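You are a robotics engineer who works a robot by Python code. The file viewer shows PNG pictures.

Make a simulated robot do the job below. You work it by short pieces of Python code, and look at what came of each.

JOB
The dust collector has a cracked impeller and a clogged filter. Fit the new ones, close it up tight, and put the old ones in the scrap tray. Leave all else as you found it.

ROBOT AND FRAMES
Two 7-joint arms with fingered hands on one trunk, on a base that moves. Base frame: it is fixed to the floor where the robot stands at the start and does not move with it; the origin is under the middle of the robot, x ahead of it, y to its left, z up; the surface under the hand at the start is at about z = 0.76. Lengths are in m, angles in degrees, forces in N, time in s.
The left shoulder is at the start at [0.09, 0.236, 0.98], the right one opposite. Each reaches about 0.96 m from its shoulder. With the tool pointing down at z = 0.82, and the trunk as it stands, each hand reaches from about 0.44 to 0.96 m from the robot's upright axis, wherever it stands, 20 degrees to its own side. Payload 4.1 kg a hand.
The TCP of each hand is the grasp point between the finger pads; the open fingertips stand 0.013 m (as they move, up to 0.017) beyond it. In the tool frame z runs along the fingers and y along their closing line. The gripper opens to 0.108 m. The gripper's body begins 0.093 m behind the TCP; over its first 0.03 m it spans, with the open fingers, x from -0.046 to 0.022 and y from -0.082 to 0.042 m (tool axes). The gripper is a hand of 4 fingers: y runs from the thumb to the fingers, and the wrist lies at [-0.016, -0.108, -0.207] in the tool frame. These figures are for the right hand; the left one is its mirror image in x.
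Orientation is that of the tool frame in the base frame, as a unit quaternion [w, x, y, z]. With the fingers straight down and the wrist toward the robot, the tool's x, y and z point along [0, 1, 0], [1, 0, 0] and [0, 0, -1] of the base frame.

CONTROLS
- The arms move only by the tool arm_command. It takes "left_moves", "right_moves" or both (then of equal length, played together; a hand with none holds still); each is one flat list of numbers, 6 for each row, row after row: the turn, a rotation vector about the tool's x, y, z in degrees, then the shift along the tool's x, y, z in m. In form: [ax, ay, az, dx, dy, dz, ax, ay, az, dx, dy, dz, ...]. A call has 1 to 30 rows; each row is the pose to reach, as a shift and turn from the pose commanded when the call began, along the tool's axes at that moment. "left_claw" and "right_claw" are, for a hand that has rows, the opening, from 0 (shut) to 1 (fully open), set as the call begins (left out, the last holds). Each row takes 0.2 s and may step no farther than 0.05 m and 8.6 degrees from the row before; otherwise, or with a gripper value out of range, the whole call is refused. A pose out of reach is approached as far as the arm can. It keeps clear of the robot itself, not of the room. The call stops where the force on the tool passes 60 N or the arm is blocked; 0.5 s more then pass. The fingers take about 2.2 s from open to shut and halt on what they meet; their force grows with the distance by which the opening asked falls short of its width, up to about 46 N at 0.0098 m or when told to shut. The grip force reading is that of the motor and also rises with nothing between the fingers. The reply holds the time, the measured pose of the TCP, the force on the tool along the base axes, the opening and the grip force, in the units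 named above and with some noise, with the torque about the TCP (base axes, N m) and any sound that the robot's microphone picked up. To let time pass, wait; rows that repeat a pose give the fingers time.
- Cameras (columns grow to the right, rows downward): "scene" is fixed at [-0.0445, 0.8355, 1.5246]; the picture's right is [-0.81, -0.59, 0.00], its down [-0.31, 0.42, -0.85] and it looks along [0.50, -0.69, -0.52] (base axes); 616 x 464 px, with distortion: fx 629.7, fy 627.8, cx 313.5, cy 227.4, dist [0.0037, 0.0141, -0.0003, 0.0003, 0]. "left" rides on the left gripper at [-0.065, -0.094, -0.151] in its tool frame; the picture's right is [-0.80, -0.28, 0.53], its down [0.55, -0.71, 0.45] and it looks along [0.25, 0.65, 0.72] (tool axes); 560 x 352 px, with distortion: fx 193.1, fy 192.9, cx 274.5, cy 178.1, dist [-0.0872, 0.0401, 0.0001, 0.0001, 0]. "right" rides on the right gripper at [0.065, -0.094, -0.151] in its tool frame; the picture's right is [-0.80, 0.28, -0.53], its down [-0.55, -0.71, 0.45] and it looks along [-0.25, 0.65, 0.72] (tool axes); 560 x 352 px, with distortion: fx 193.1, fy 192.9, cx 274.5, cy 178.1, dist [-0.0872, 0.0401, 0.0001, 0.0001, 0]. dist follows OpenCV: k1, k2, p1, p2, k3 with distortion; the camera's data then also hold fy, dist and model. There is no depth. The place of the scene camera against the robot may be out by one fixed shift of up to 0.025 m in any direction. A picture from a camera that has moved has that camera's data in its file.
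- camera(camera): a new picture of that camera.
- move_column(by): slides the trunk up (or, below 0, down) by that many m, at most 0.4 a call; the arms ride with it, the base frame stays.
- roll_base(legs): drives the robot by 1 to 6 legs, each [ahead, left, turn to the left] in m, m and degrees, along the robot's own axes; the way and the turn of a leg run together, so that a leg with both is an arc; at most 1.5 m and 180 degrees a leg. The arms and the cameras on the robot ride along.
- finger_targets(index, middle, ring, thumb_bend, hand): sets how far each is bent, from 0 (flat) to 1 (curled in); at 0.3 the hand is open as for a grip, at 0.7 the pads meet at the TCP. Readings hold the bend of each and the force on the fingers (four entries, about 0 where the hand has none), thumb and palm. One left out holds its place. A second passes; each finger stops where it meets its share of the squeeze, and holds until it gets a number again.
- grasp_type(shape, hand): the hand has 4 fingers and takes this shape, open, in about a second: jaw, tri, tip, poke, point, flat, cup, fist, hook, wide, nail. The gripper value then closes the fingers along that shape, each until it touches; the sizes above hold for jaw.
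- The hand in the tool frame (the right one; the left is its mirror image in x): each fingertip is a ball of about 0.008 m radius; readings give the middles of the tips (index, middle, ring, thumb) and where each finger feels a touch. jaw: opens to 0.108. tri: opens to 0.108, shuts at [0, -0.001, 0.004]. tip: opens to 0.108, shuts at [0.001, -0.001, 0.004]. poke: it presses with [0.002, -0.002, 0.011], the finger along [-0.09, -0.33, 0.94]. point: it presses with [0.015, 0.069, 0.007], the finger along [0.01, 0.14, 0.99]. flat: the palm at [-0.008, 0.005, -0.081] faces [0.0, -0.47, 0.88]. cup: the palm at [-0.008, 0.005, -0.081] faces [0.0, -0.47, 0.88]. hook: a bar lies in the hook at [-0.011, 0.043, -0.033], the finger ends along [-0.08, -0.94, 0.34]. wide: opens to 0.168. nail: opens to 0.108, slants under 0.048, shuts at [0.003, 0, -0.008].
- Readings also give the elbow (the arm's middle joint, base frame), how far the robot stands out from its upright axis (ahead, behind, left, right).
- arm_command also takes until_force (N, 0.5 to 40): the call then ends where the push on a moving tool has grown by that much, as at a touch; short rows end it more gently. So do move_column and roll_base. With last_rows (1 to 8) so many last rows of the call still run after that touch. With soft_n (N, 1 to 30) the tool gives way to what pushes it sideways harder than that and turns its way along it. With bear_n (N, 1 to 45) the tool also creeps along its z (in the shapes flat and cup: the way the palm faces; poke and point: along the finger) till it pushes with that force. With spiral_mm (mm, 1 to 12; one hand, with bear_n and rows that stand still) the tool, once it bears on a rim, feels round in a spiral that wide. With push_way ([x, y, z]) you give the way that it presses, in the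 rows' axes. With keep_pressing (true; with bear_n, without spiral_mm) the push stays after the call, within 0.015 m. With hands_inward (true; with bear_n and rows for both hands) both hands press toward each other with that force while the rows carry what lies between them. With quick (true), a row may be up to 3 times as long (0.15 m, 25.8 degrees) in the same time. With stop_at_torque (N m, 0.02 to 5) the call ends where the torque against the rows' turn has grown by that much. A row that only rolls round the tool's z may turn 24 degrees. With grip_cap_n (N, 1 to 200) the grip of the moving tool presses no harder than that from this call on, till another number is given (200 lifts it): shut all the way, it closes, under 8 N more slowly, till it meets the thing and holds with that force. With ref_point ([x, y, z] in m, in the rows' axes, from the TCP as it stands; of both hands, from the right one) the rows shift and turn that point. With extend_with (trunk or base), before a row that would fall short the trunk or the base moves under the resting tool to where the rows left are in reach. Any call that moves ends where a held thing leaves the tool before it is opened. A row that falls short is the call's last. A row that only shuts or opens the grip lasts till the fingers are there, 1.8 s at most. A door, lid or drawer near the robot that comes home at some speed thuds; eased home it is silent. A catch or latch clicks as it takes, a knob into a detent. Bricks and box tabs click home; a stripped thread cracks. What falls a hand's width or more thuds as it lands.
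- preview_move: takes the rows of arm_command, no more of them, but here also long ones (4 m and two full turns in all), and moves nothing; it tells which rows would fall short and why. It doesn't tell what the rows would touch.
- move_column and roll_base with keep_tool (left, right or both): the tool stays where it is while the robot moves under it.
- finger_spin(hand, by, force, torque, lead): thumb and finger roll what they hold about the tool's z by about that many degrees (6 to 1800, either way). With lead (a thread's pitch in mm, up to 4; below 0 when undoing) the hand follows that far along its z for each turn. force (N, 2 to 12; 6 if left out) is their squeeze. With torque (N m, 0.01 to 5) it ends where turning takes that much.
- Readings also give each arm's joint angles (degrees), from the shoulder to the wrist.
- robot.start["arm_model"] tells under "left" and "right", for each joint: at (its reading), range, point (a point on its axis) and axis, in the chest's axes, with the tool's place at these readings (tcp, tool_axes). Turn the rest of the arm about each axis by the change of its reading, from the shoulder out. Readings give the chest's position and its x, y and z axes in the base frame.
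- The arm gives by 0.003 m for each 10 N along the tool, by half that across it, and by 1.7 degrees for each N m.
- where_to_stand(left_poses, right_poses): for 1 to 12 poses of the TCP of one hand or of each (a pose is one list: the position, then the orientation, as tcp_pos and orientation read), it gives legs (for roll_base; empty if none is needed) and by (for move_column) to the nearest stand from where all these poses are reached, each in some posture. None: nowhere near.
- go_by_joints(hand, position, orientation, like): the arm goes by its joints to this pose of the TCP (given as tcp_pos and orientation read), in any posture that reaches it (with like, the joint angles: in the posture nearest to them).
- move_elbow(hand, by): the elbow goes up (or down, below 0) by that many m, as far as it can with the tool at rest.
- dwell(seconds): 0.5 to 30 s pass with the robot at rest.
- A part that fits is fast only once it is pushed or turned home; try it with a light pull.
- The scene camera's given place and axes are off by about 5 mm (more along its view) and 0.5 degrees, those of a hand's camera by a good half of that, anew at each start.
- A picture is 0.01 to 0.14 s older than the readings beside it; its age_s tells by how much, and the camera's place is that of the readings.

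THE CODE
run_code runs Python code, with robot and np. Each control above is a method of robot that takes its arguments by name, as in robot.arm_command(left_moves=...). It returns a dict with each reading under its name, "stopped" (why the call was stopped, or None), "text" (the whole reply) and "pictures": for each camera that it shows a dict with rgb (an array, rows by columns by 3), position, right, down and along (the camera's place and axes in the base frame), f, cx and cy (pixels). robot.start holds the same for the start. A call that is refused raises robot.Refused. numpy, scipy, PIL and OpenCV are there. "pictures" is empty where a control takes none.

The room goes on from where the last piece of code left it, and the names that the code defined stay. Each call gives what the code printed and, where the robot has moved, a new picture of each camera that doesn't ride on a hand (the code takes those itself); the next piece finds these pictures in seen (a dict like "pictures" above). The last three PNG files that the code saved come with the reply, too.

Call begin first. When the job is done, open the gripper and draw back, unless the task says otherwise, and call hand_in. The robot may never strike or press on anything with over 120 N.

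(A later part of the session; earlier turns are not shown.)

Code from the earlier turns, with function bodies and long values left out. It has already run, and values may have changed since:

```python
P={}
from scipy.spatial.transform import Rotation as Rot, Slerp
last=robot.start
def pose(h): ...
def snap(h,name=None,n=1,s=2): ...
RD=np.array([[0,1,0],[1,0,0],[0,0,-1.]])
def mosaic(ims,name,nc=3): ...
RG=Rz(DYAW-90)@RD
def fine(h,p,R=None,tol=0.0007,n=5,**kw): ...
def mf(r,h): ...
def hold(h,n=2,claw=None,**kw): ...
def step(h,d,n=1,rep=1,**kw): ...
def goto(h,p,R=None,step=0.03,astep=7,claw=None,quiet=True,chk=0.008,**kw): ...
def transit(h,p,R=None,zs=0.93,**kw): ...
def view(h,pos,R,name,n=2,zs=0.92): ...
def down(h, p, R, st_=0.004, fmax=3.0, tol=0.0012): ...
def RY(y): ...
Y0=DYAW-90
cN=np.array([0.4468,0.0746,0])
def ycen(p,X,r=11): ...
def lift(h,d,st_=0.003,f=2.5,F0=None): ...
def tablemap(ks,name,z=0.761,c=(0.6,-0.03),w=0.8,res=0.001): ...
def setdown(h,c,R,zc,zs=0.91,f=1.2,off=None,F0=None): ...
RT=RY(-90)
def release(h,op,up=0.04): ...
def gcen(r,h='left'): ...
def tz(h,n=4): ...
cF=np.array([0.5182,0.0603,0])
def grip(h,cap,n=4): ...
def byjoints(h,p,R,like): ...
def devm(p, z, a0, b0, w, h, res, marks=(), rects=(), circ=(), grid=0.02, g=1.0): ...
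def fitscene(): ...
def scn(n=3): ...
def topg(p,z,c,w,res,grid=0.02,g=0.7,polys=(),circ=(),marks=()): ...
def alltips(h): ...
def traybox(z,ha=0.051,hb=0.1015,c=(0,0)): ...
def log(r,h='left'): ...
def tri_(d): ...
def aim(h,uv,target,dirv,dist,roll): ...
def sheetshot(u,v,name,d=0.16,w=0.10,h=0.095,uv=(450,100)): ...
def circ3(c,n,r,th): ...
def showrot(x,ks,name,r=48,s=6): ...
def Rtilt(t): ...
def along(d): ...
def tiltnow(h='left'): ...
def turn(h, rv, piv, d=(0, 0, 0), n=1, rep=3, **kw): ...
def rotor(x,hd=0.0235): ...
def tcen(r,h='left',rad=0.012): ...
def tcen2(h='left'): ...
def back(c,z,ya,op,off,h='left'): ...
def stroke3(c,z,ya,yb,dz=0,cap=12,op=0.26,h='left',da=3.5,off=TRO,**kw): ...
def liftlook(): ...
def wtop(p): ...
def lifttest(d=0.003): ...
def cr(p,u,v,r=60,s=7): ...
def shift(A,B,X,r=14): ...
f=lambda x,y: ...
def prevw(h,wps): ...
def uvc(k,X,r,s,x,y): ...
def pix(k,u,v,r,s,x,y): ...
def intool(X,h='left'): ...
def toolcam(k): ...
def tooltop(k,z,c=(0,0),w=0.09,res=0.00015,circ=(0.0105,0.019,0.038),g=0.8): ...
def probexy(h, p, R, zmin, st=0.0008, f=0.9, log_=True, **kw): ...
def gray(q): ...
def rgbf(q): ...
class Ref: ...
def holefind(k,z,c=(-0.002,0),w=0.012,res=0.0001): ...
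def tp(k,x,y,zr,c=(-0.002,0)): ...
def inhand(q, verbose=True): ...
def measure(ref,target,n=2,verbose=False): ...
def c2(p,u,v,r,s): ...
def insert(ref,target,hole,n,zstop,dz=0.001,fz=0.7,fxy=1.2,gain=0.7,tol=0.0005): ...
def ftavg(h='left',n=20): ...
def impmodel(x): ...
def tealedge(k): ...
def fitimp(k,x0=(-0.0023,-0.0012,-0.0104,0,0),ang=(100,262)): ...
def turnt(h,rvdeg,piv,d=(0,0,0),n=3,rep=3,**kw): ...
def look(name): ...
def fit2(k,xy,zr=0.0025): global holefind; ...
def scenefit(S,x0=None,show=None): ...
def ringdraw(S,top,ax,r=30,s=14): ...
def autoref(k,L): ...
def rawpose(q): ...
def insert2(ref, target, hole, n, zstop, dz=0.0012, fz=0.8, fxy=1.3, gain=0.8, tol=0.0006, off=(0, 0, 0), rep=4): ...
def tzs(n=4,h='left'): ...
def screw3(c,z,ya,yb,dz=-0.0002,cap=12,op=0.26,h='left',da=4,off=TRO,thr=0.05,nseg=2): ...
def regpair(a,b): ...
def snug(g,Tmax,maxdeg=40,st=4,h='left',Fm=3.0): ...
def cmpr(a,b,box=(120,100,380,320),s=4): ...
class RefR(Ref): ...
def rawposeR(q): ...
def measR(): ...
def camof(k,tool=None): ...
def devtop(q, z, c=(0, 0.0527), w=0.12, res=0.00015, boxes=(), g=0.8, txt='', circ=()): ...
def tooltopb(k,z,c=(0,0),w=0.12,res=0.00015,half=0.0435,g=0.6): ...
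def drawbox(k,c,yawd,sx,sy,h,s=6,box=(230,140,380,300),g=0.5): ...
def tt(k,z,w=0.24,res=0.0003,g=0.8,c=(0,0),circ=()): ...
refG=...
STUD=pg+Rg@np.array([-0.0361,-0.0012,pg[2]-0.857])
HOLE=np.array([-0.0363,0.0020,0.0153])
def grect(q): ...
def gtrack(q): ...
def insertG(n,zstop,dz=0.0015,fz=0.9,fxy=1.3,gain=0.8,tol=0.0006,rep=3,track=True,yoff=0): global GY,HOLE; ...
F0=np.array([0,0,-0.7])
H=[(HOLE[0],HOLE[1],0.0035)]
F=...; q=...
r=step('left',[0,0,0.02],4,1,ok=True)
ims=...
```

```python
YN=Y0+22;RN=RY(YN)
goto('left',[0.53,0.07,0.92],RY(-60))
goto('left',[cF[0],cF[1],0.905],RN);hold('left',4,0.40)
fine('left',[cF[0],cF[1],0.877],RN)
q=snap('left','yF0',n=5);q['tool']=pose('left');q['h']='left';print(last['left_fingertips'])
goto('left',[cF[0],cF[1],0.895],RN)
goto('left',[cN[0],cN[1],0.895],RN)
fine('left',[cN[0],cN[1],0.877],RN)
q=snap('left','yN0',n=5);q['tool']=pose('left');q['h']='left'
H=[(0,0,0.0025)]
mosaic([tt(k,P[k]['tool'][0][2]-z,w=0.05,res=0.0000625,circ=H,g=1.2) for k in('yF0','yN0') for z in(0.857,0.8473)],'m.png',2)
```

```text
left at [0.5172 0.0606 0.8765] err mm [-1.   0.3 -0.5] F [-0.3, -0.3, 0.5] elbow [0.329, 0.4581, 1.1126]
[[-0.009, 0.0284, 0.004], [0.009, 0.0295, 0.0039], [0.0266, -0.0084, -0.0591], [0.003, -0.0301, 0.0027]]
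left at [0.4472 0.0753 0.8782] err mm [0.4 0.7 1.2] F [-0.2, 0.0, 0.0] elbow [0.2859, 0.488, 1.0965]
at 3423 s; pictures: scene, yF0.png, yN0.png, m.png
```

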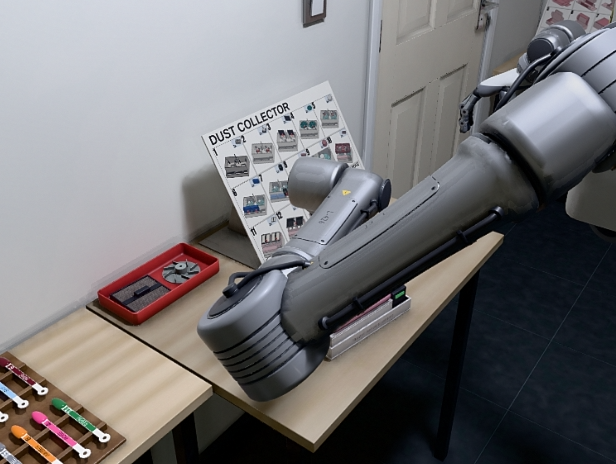

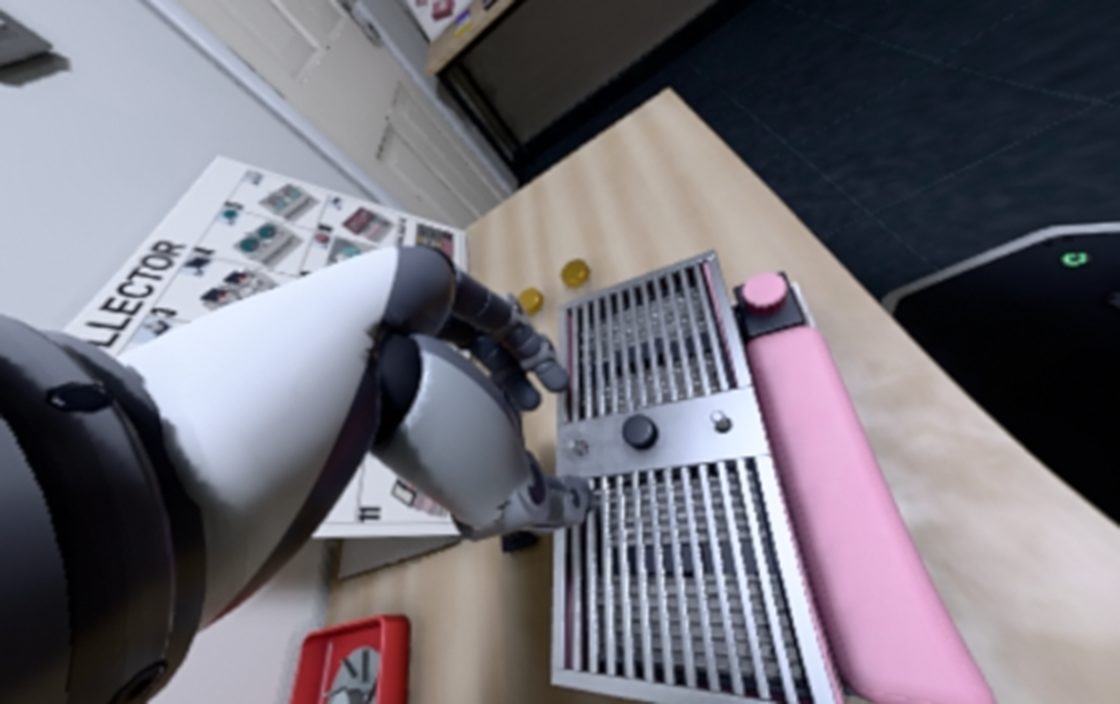

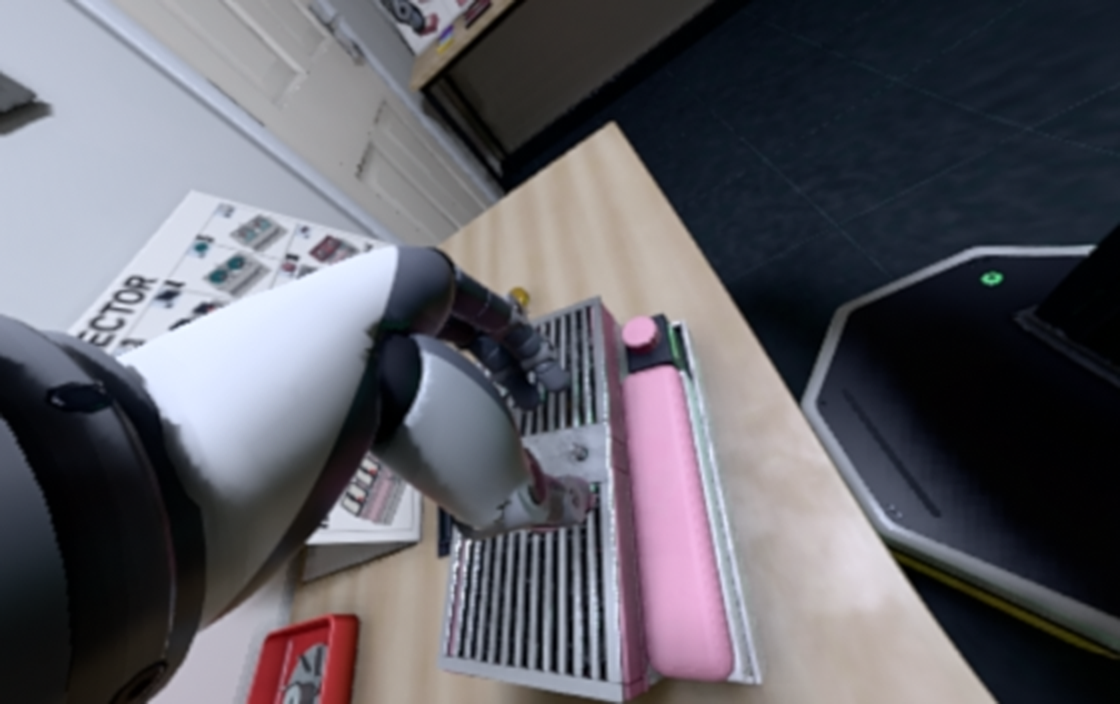

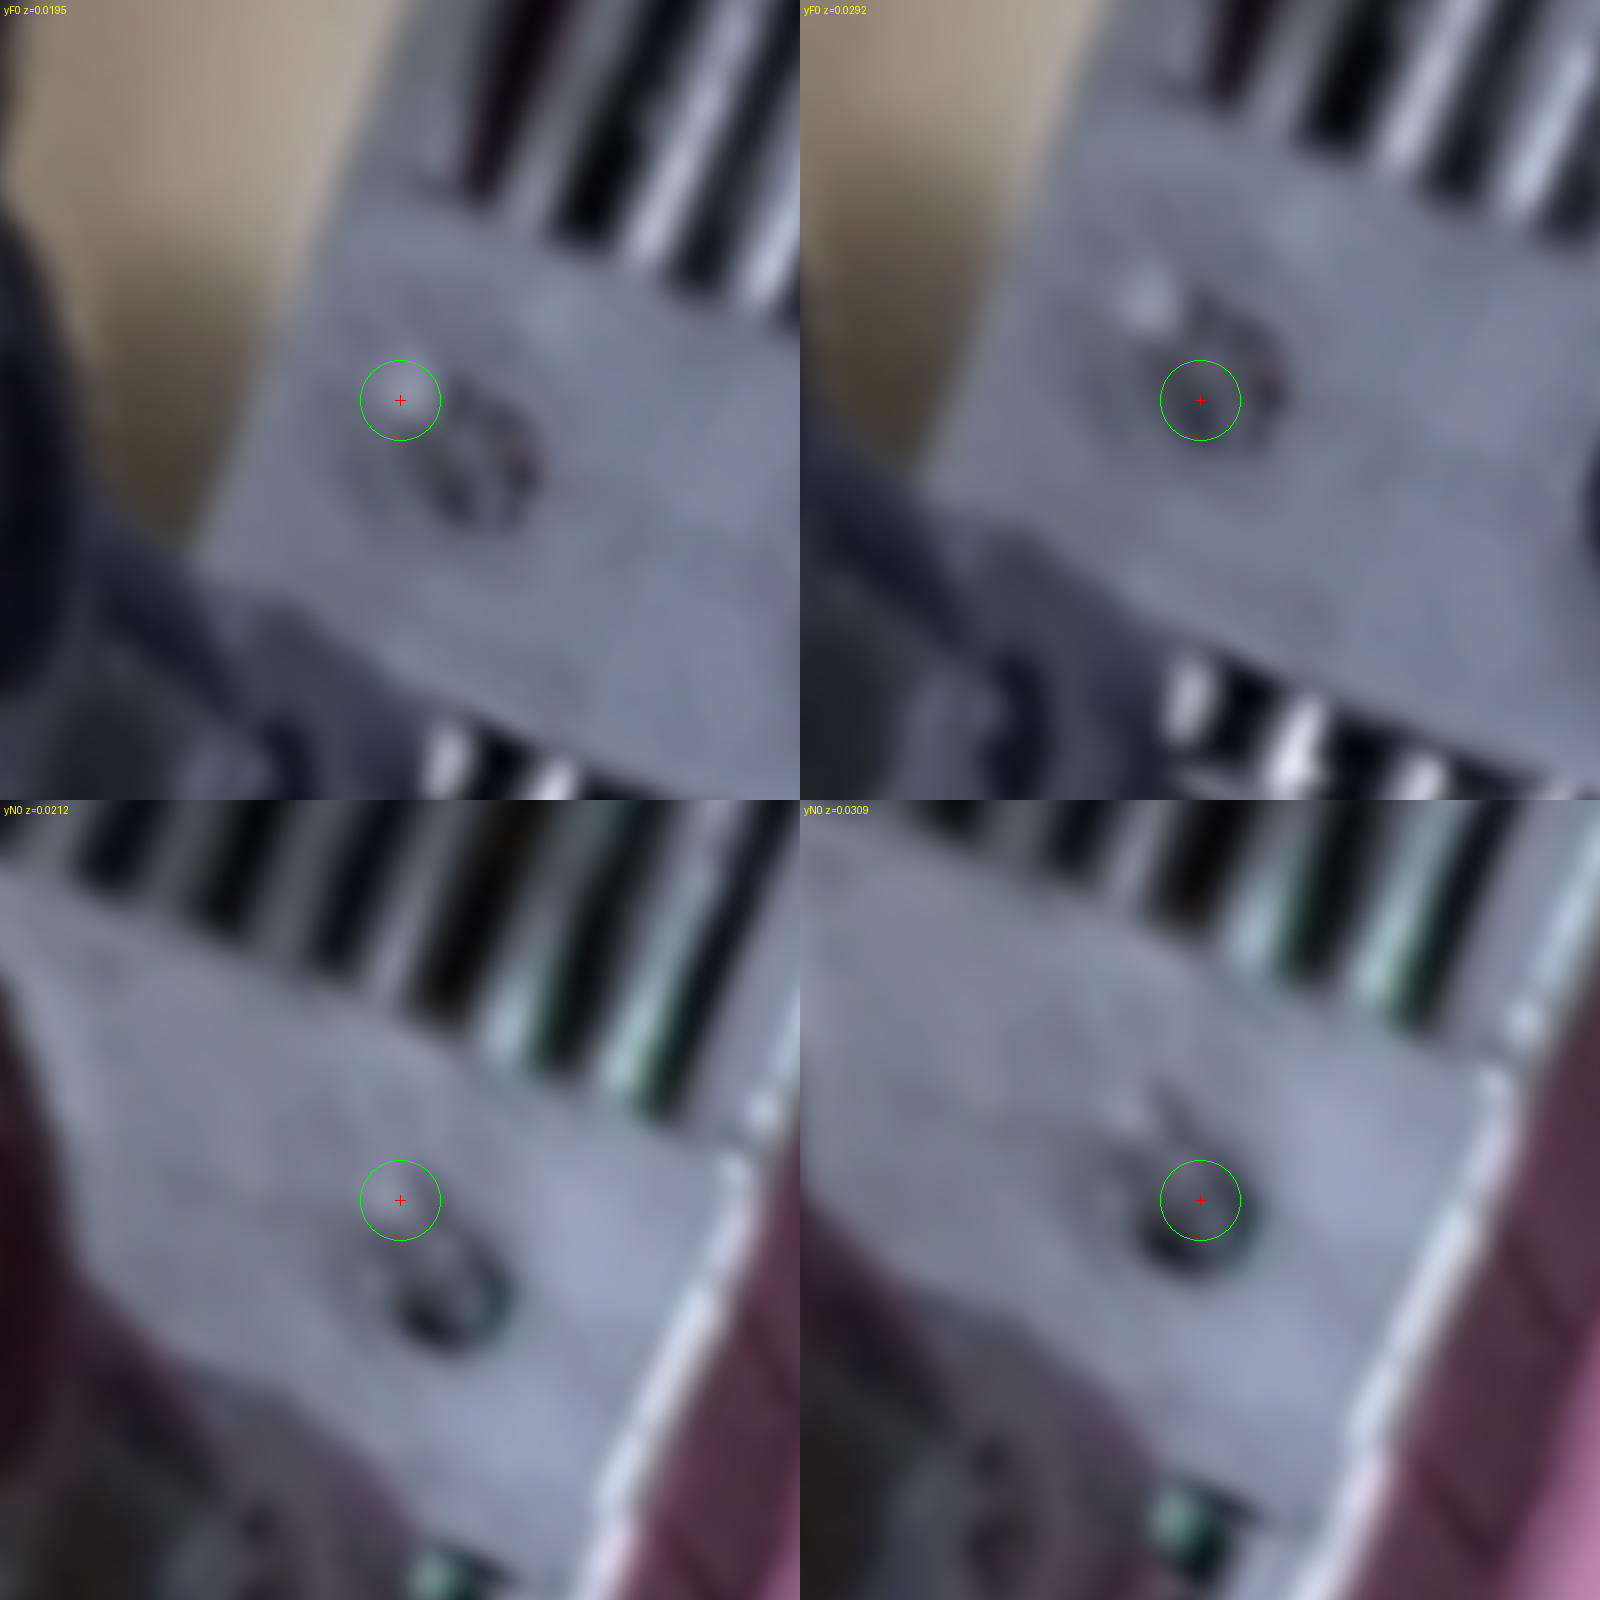

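```python
pF,RFr=P['yF0']['tool'];STF=pF+RFr@np.array([-0.0007,0.0004,pF[2]-0.857])
pN,RNr=P['yN0']['tool'];STN=pN+RNr@np.array([0.0004,-0.0003,pN[2]-0.857]);print(STF,STN)
refF=Ref('yF0',[(765,295,0.838,0.013),(640,432,0.857,0.011),(720,420,0.85,0.007),(712,258,0.8473,0.007),(560,678,0.8473,0.006),(760,345,0.823,0.007),(812,335,0.823,0.007),(750,392,0.8473,0.007)])
refN=Ref('yN0',[(640,334,0.838,0.013),(596,302,0.8473,0.007),(626,690,0.8473,0.005),(446,664,0.8473,0.006),(664,670,0.823,0.007),(724,668,0.823,0.007),(672,372,0.823,0.007),(752,676,0.80,0.006)])
goto('left',[cN[0],cN[1],0.92],RN)
transit('left',[0.519,-0.1497,0.83],RT,zs=0.92)
fine('left',[0.519,-0.1497,0.795],RT)
q=snap('left','y1a',n=4);q['tool']=pose('left');q['h']='left';print(rawpose(q)[0],last['left_elbow'])
H=[(0,0,0.01475)]
mosaic([tt('y1a',q['tool'][0][2]-z,w=0.08,res=0.0001,circ=H) for z in(0.773,0.761)],'m.png',2)
```

```text
[0.5166 0.0601 0.857 ] [0.4475 0.0757 0.857 ]
left at [ 0.5192 -0.1489  0.7957] err mm [0.2 0.8 0.7] F [0.6, -0.6, 0.6] elbow [0.3777, 0.2611, 1.0627]
[ 0.5179 -0.1496  0.7964] [0.3777, 0.2611, 1.0627]
at 3432 s; pictures: scene, y1a.png, m.png
```

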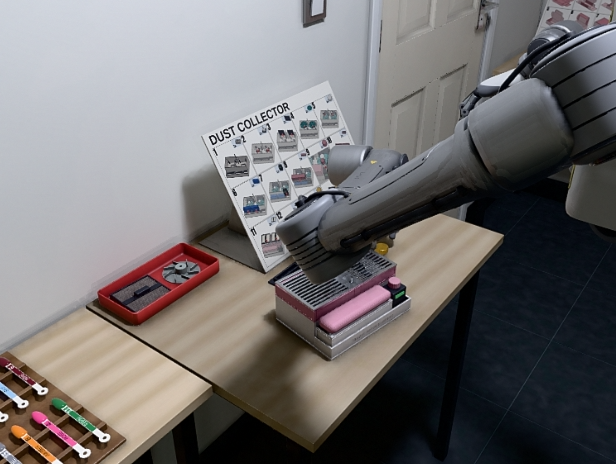

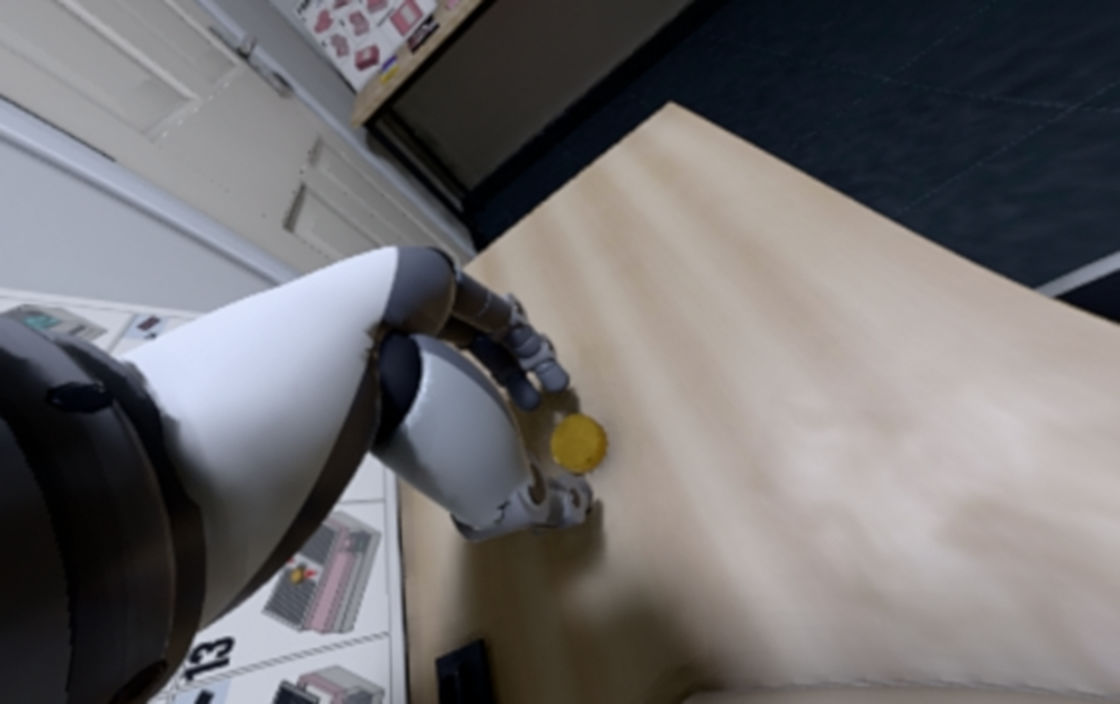

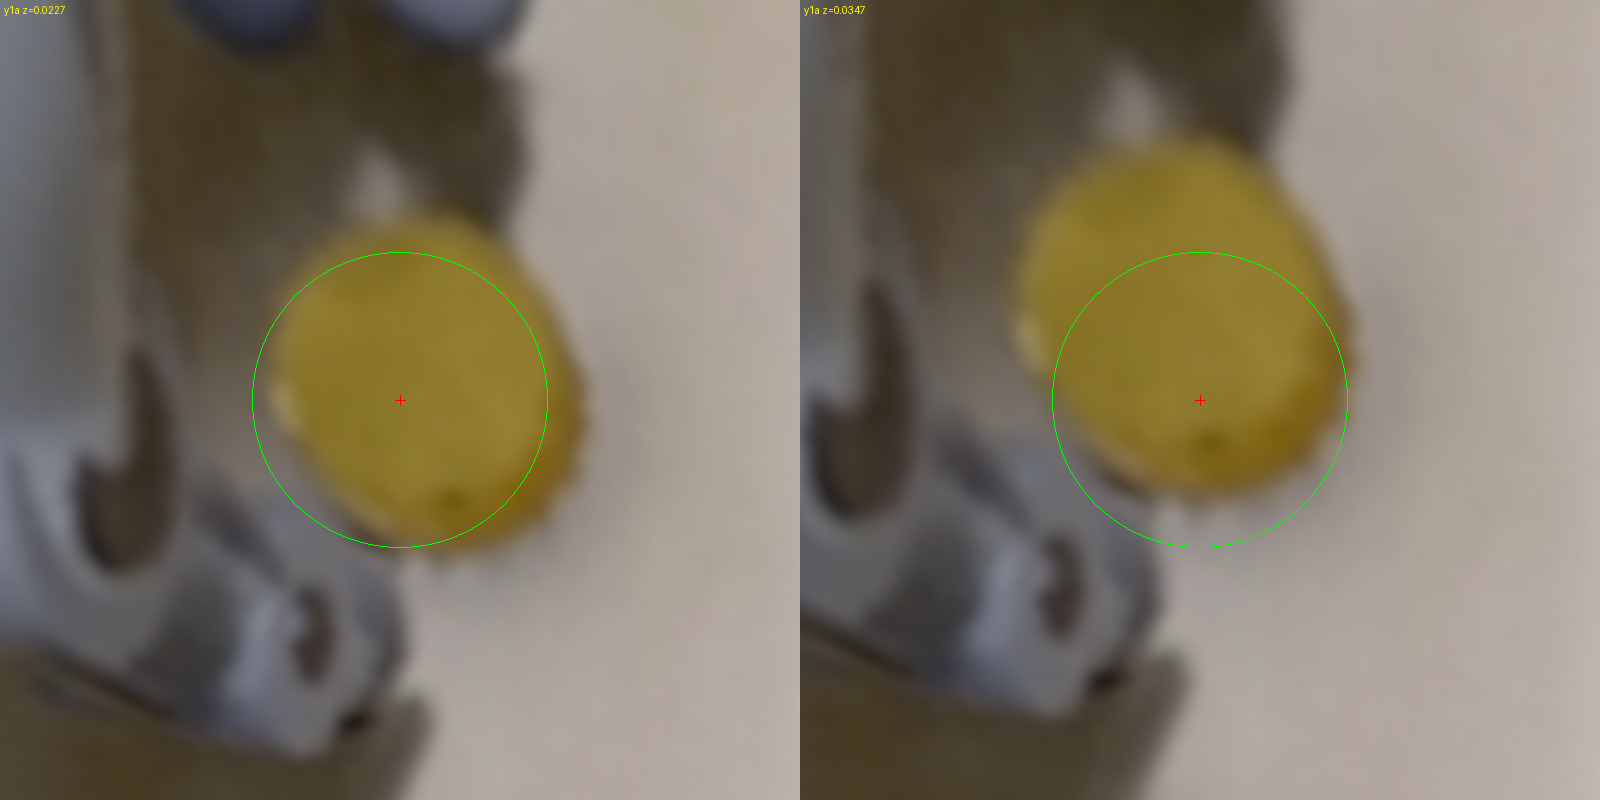

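```python
def picknut(k,cx,cy,name,cap=6):
    pq,Rq=P[k]['tool'];pr=rawpose(P[k])[0];c=(pq+pr)/2+Rq@np.array([cx,cy,0]);tg=c-RT@np.array([0.0003,-0.001,0]);print('nut at',c)
    goto('left',[tg[0],tg[1],0.793],RT)
    down('left',[tg[0],tg[1],0.7765],RT,st_=0.004)
    probexy('left',tg,RT,0.7705,st=0.0008,f=0.9)
    r=step('left',[0,0,0.0008],1,2,ok=True)
    q=snap('left',name+'b',n=3);q['tool']=pose('left');q['h']='left'
    r=grip('left',cap,6);log(r);print(r['left_fingertips'],r['left_touch'])
    q=snap('left',name+'c',n=3);q['tool']=pose('left');q['h']='left'
    r=step('left',[0,0,0.02],4,2,ok=True);log(r);print(r['left_fingertips'],r['left_touch'],r['time'])
    q=snap('left',name+'d',n=4);q['tool']=pose('left');q['h']='left'
    g=tcen(r,rad=0.0143);print('touch centre',g)
    H=[(g[0],g[1],0.0143)]
    mosaic([tt(name+s,z,w=0.06,res=0.000075,circ=H) for s,z in(('b',0.001),('c',0.001),('d',0.001),('d',0.013))],'m.png',2)
picknut('y1a',-0.0014,0.0042,'y1')
```

```text
nut at [ 0.5172 -0.1534  0.796 ]
   [0.5161, -0.1544, 0.7751] [ 0.  -0.1 -0.4] [0.0, 0.0, 0.1, 0.0, 0.0, 0.0]
   [0.5172, -0.156, 0.7762] [ 0.3 -0.   0.4] [0.1, 0.0, 0.0, 0.0, 0.0, 0.0]
   [0.5162, -0.1542, 0.7755] [-0.  -0.4 -0.1] [0.0, 0.1, 0.0, 0.1, 0.1, 0.0]
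   [0.5164, -0.155, 0.7741] [-0.1 -0.2  0.2] [0.0, 0.0, 0.0, 0.0, 0.1, 0.1]
   [0.5168, -0.1541, 0.7737] [-0.2 -0.4  0.9] [0.1, 0.5, 0.0, 0.0, 0.3, 0.0]
yaw -90.3 tcp [ 0.5167 -0.154   0.7734] mid [ 0.5123 -0.1523  0.7698] mid_t [-4.4 -1.7  3.6] w 0.0213 ff [2.5, 3.3, 0.0] 5.4 F [ 0.  -0.   0.1] T [0.0, 0.03, -0.01]
[[-0.0101, 0.0171, 0.0043], [0.0089, 0.018, 0.0041], [0.027, -0.006, -0.0684], [0.0013, -0.0204, 0.003]] [[-0.0067, 0.0136, 0.0046], [0.0059, 0.0145, 0.0041], None, [0.0005, -0.0131, 0.0016]]
yaw -90.3 tcp [ 0.5162 -0.1542  0.7936] mid [ 0.5118 -0.1525  0.79  ] mid_t [-4.4 -1.7  3.6] w 0.0213 ff [2.4, 3.1, 0.1] 5.4 F [ 0.  -0.2 -0.2] T [0.02, -0.05, 0.0]
[[-0.0101, 0.0171, 0.0043], [0.0089, 0.018, 0.0041], [0.0277, -0.0052, -0.07], [0.0013, -0.0204, 0.003]] [[-0.0054, 0.014, 0.0041], [0.0064, 0.0142, 0.0043], None, [0.0008, -0.0129, 0.0022]] 3444.9
touch centre [0.0007 0.0012 0.    ]
at 3445 s; pictures: scene, y1c.png, y1d.png, m.png
```

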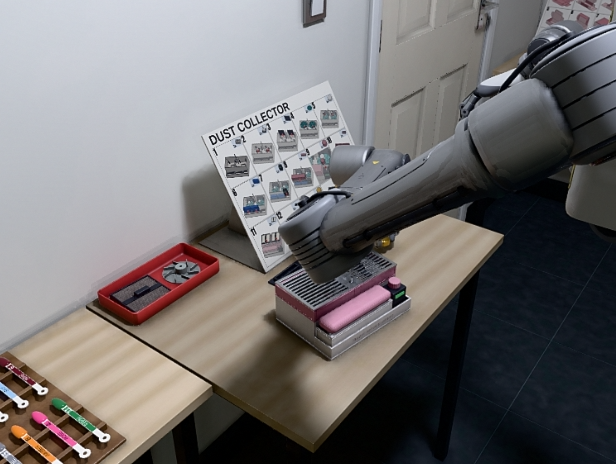

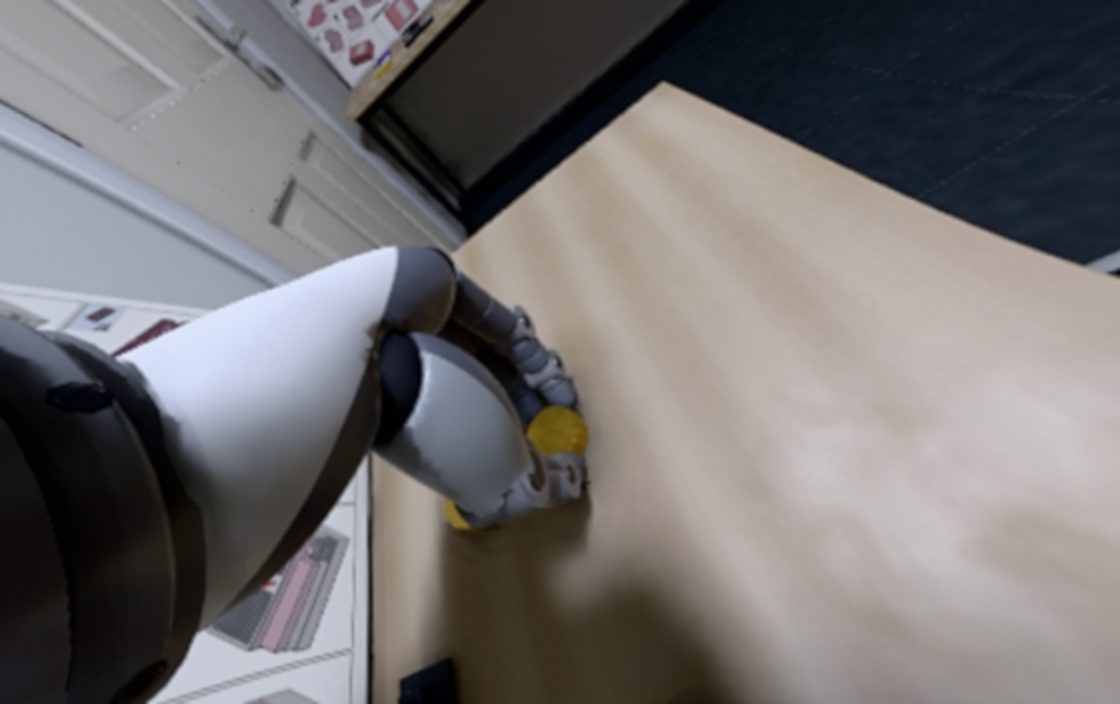

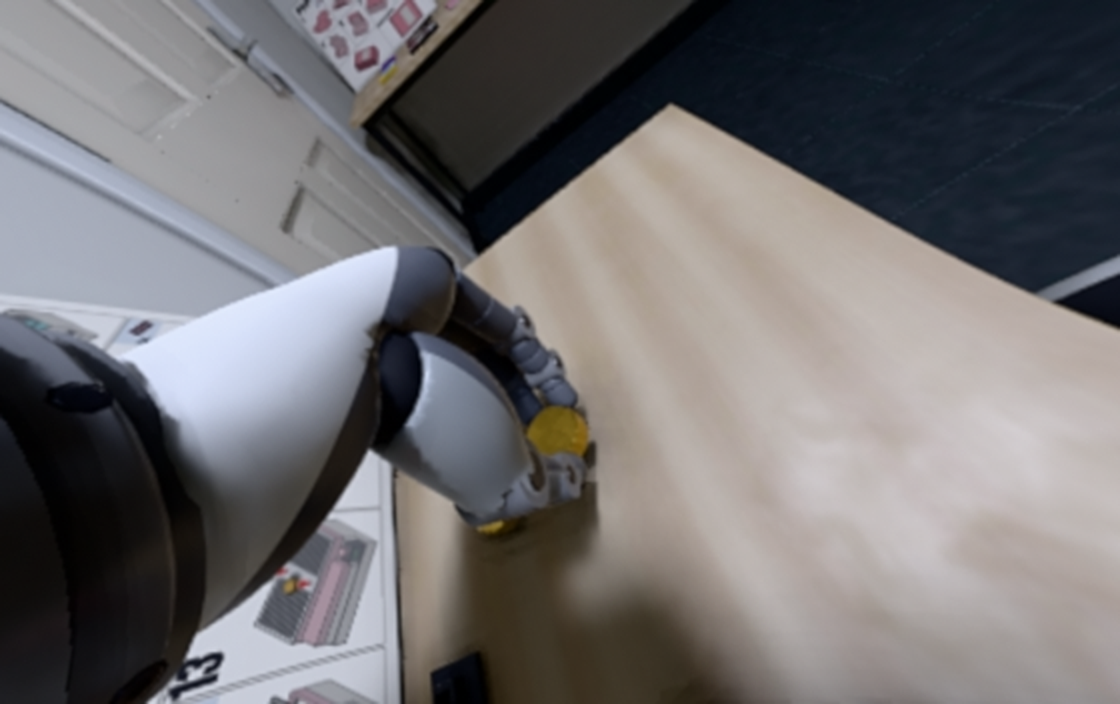

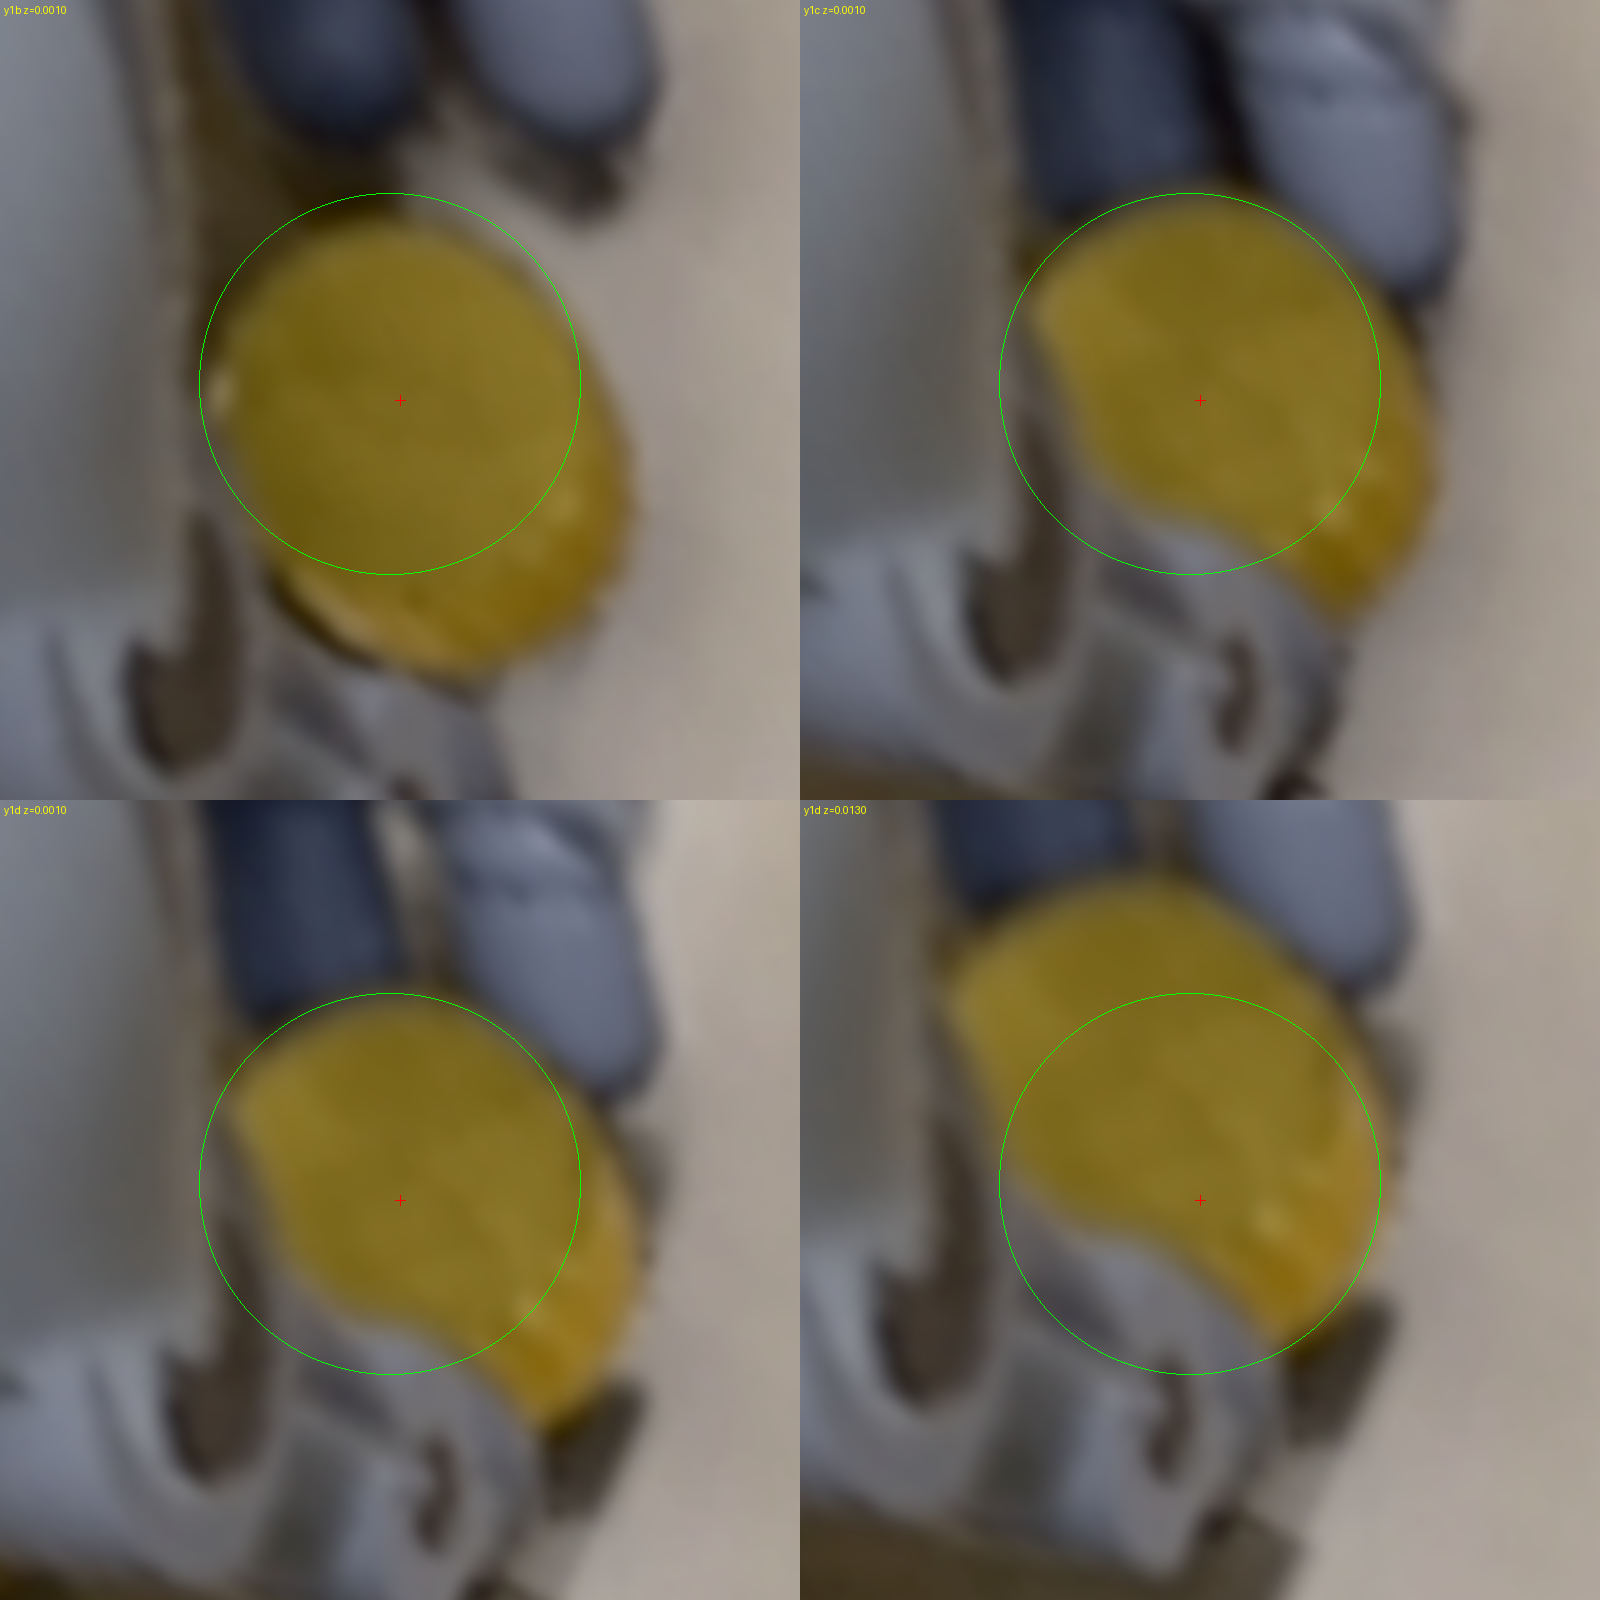

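```python
NUT=np.array([0.0001,0.0012,0.013])
def tostud(ref,ST,name):
    global F0
    p0,R0=pose('left');pt=ST+[0,0,0.006]-RN@NUT
    goto('left',[p0[0],p0[1],0.905],R0,step=0.025)
    goto('left',[pt[0],pt[1],0.905],RN,step=0.028)
    r=goto('left',pt,RN,step=0.01);log(r);print(r['time'],r['left_fingertips'],r['left_touch'])
    F0=mf(hold('left',4),'left')
    q=snap('left',name,n=4);q['tool']=pose('left');q['h']='left'
    pp,RR=ref.fit(q,*pose('left'),verbose=True);print(pp,np.degrees(Rot.from_matrix(RR@RD.T).as_rotvec()),'err',((ST-(pp+RR@NUT))*1000).round(1),F0)
    H=[(NUT[0],NUT[1],0.0143)]
    mosaic([tt(name,z,w=0.06,res=0.000075,circ=H) for z in(0.001,0.013)],'m.png',2)
tostud(refF,STF,'y1e')
```

```text
yaw -80.6 tcp [0.5169 0.0609 0.8758] mid [0.5125 0.0608 0.8723] mid_t [-4.4 -0.6  3.4] w 0.0213 ff [2.8, 3.6, 0.1] 5.2 F [ 0.2 -0.6 -1.7] T [0.0, -0.01, -0.01]
3450.2 [[-0.0101, 0.0171, 0.0043], [0.0089, 0.018, 0.0041], [0.0277, -0.0052, -0.07], [0.0014, -0.0184, 0.0026]] [[-0.0059, 0.0122, 0.0044], [0.0067, 0.0136, 0.0038], None, [0.0009, -0.0129, 0.0033]]
  n 8 of 8 res px [0.06 0.18 0.08 0.16 0.04 0.05 0.04 0.12] ncc [1.0, 0.99, 0.99, 0.95, 0.99, 1.0, 0.99, 0.99] dp [-0.4 -1.3 -0.3] dr [-0.03 -0.1   0.02]
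[0.5171 0.0594 0.8752] [  0.3034  -0.1909 -80.5742] err [-0.9  1.8 -5.2] [ 0.29  0.15 -0.65]
at 3452 s; pictures: scene, y1e.png, m.png
```

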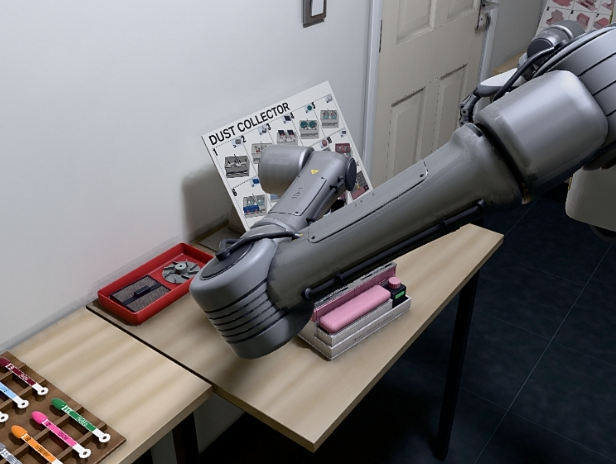

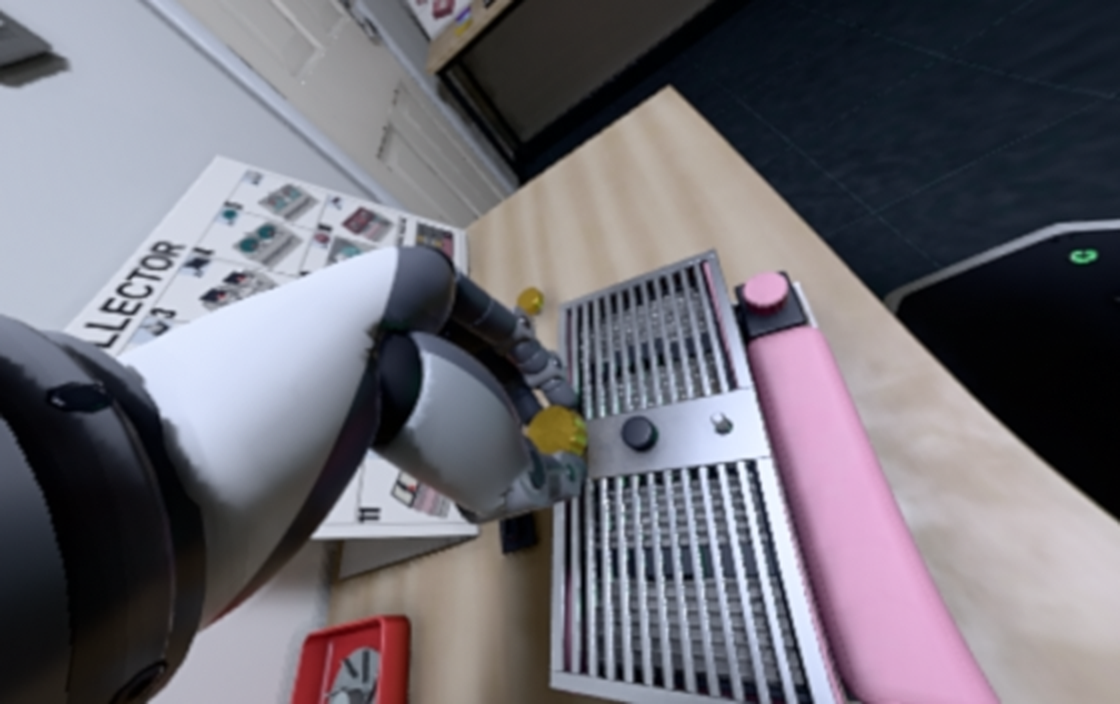

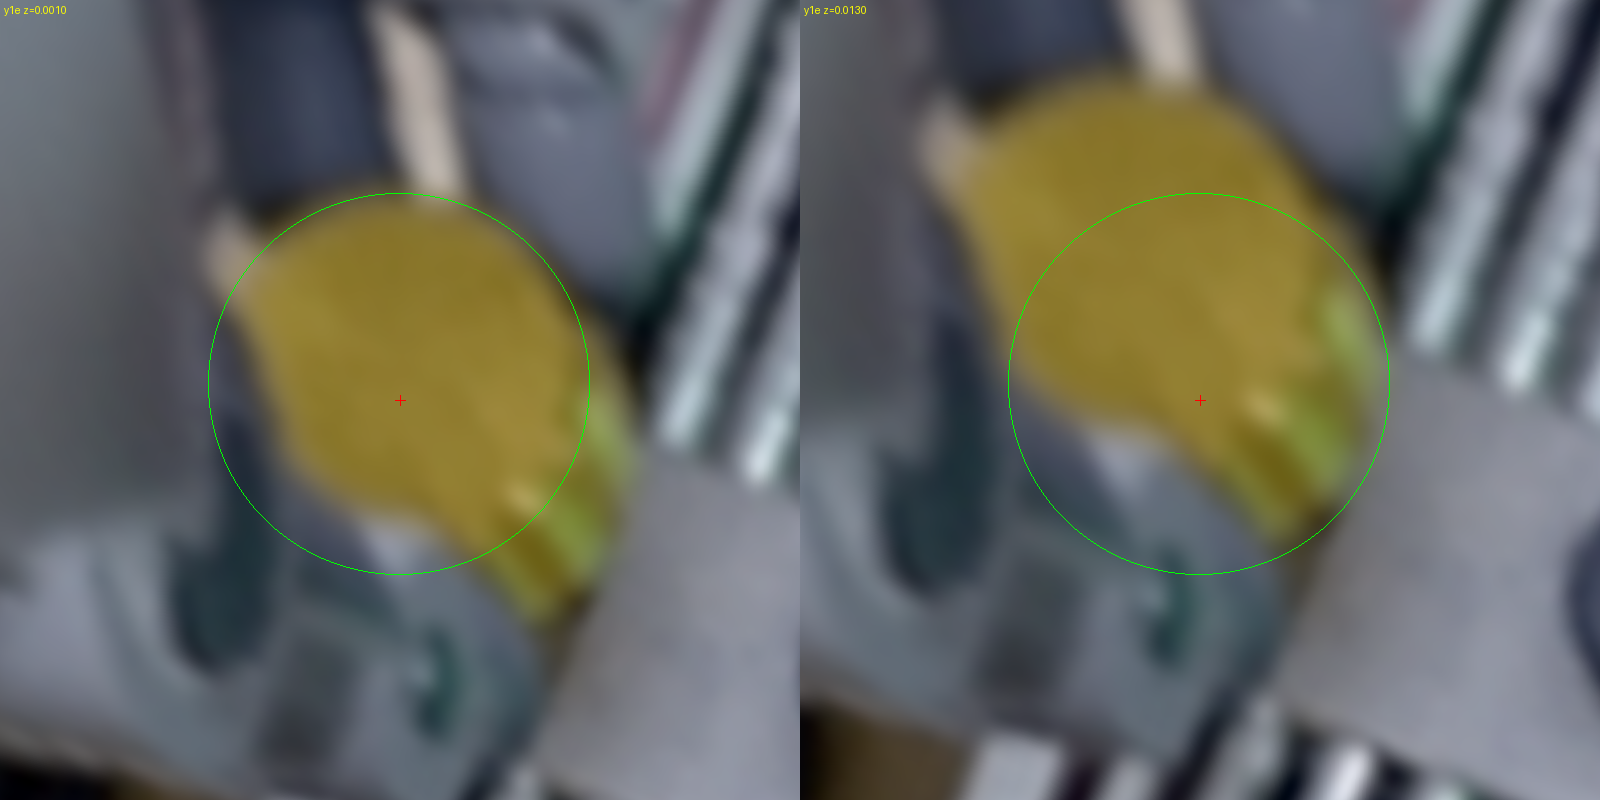

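```python
NUT=np.array([0.0005,0.0014,0.013])
q,e,pp,F=insert2(refF,STF,NUT,14,0.0075,dz=0.0013,rep=3,fz=0.9,fxy=1.4)
P['y1f']=q;H=[(NUT[0],NUT[1],0.0143)];log(last);print(last['left_touch'])
mosaic([tt('y1f',z,w=0.06,res=0.000075,circ=H) for z in(0.001,0.013)],'m.png',2)
```

```text
t 3453.3 vis [0.5162 0.0611 0.8743] err [-0.4  0.2] depth -4.3 F [-0.2 -0.2  0.2] ff [3.0, 3.4] 5.2 w 0.02
t 3454.4 vis [0.5156 0.0613 0.8728] err [0.2 0.1] depth -2.8 F [-0.3 -0.  -0.1] ff [3.1, 3.2] 5.0 w 0.0194
t 3455.5 vis [0.5157 0.0605 0.8719] err [0.1 0.8] depth -1.9 F [-0.2 -0.3  0.3] ff [3.0, 3.1] 5.0 w 0.0194
t 3456.6 vis [0.5157 0.0621 0.8706] err [ 0.1 -0.7] depth -0.6 F [-0.3 -0.4 -0.2] ff [3.0, 3.2] 5.0 w 0.0194
t 3457.7 vis [0.5157 0.062  0.8705] err [ 0.1 -0.6] depth -0.5 F [-0.4  0.1 -0.1] ff [3.0, 3.2] 5.1 w 0.0194
t 3458.8 vis [0.5164 0.0616 0.8697] err [-0.6 -0.2] depth 0.3 F [-0.3 -0.6 -0. ] ff [2.9, 3.2] 5.0 w 0.0194
t 3459.9 vis [0.5159 0.061  0.8697] err [-0.1  0.3] depth 0.3 F [-0.3 -0.4 -0.1] ff [3.0, 3.3] 5.0 w 0.0194
t 3461.0 vis [0.5155 0.0611 0.8693] err [0.3 0.2] depth 0.7 F [-0.1 -0.4  1.3] ff [3.0, 3.3] 5.0 w 0.0194
yaw -80.6 tcp [0.516  0.0614 0.87  ] mid [0.511  0.0626 0.8667] mid_t [-4.7 -2.   3.2] w 0.0194 ff [3.0, 3.4, 0.1] 5.0 F [ 0.2 -0.3  0.6] T [0.0, -0.03, -0.01]
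[[-0.0064, 0.0121, 0.0036], [0.0075, 0.014, 0.0035], None, [0.0007, -0.0129, 0.0026]]
at 3463 s; pictures: scene, m.png
```

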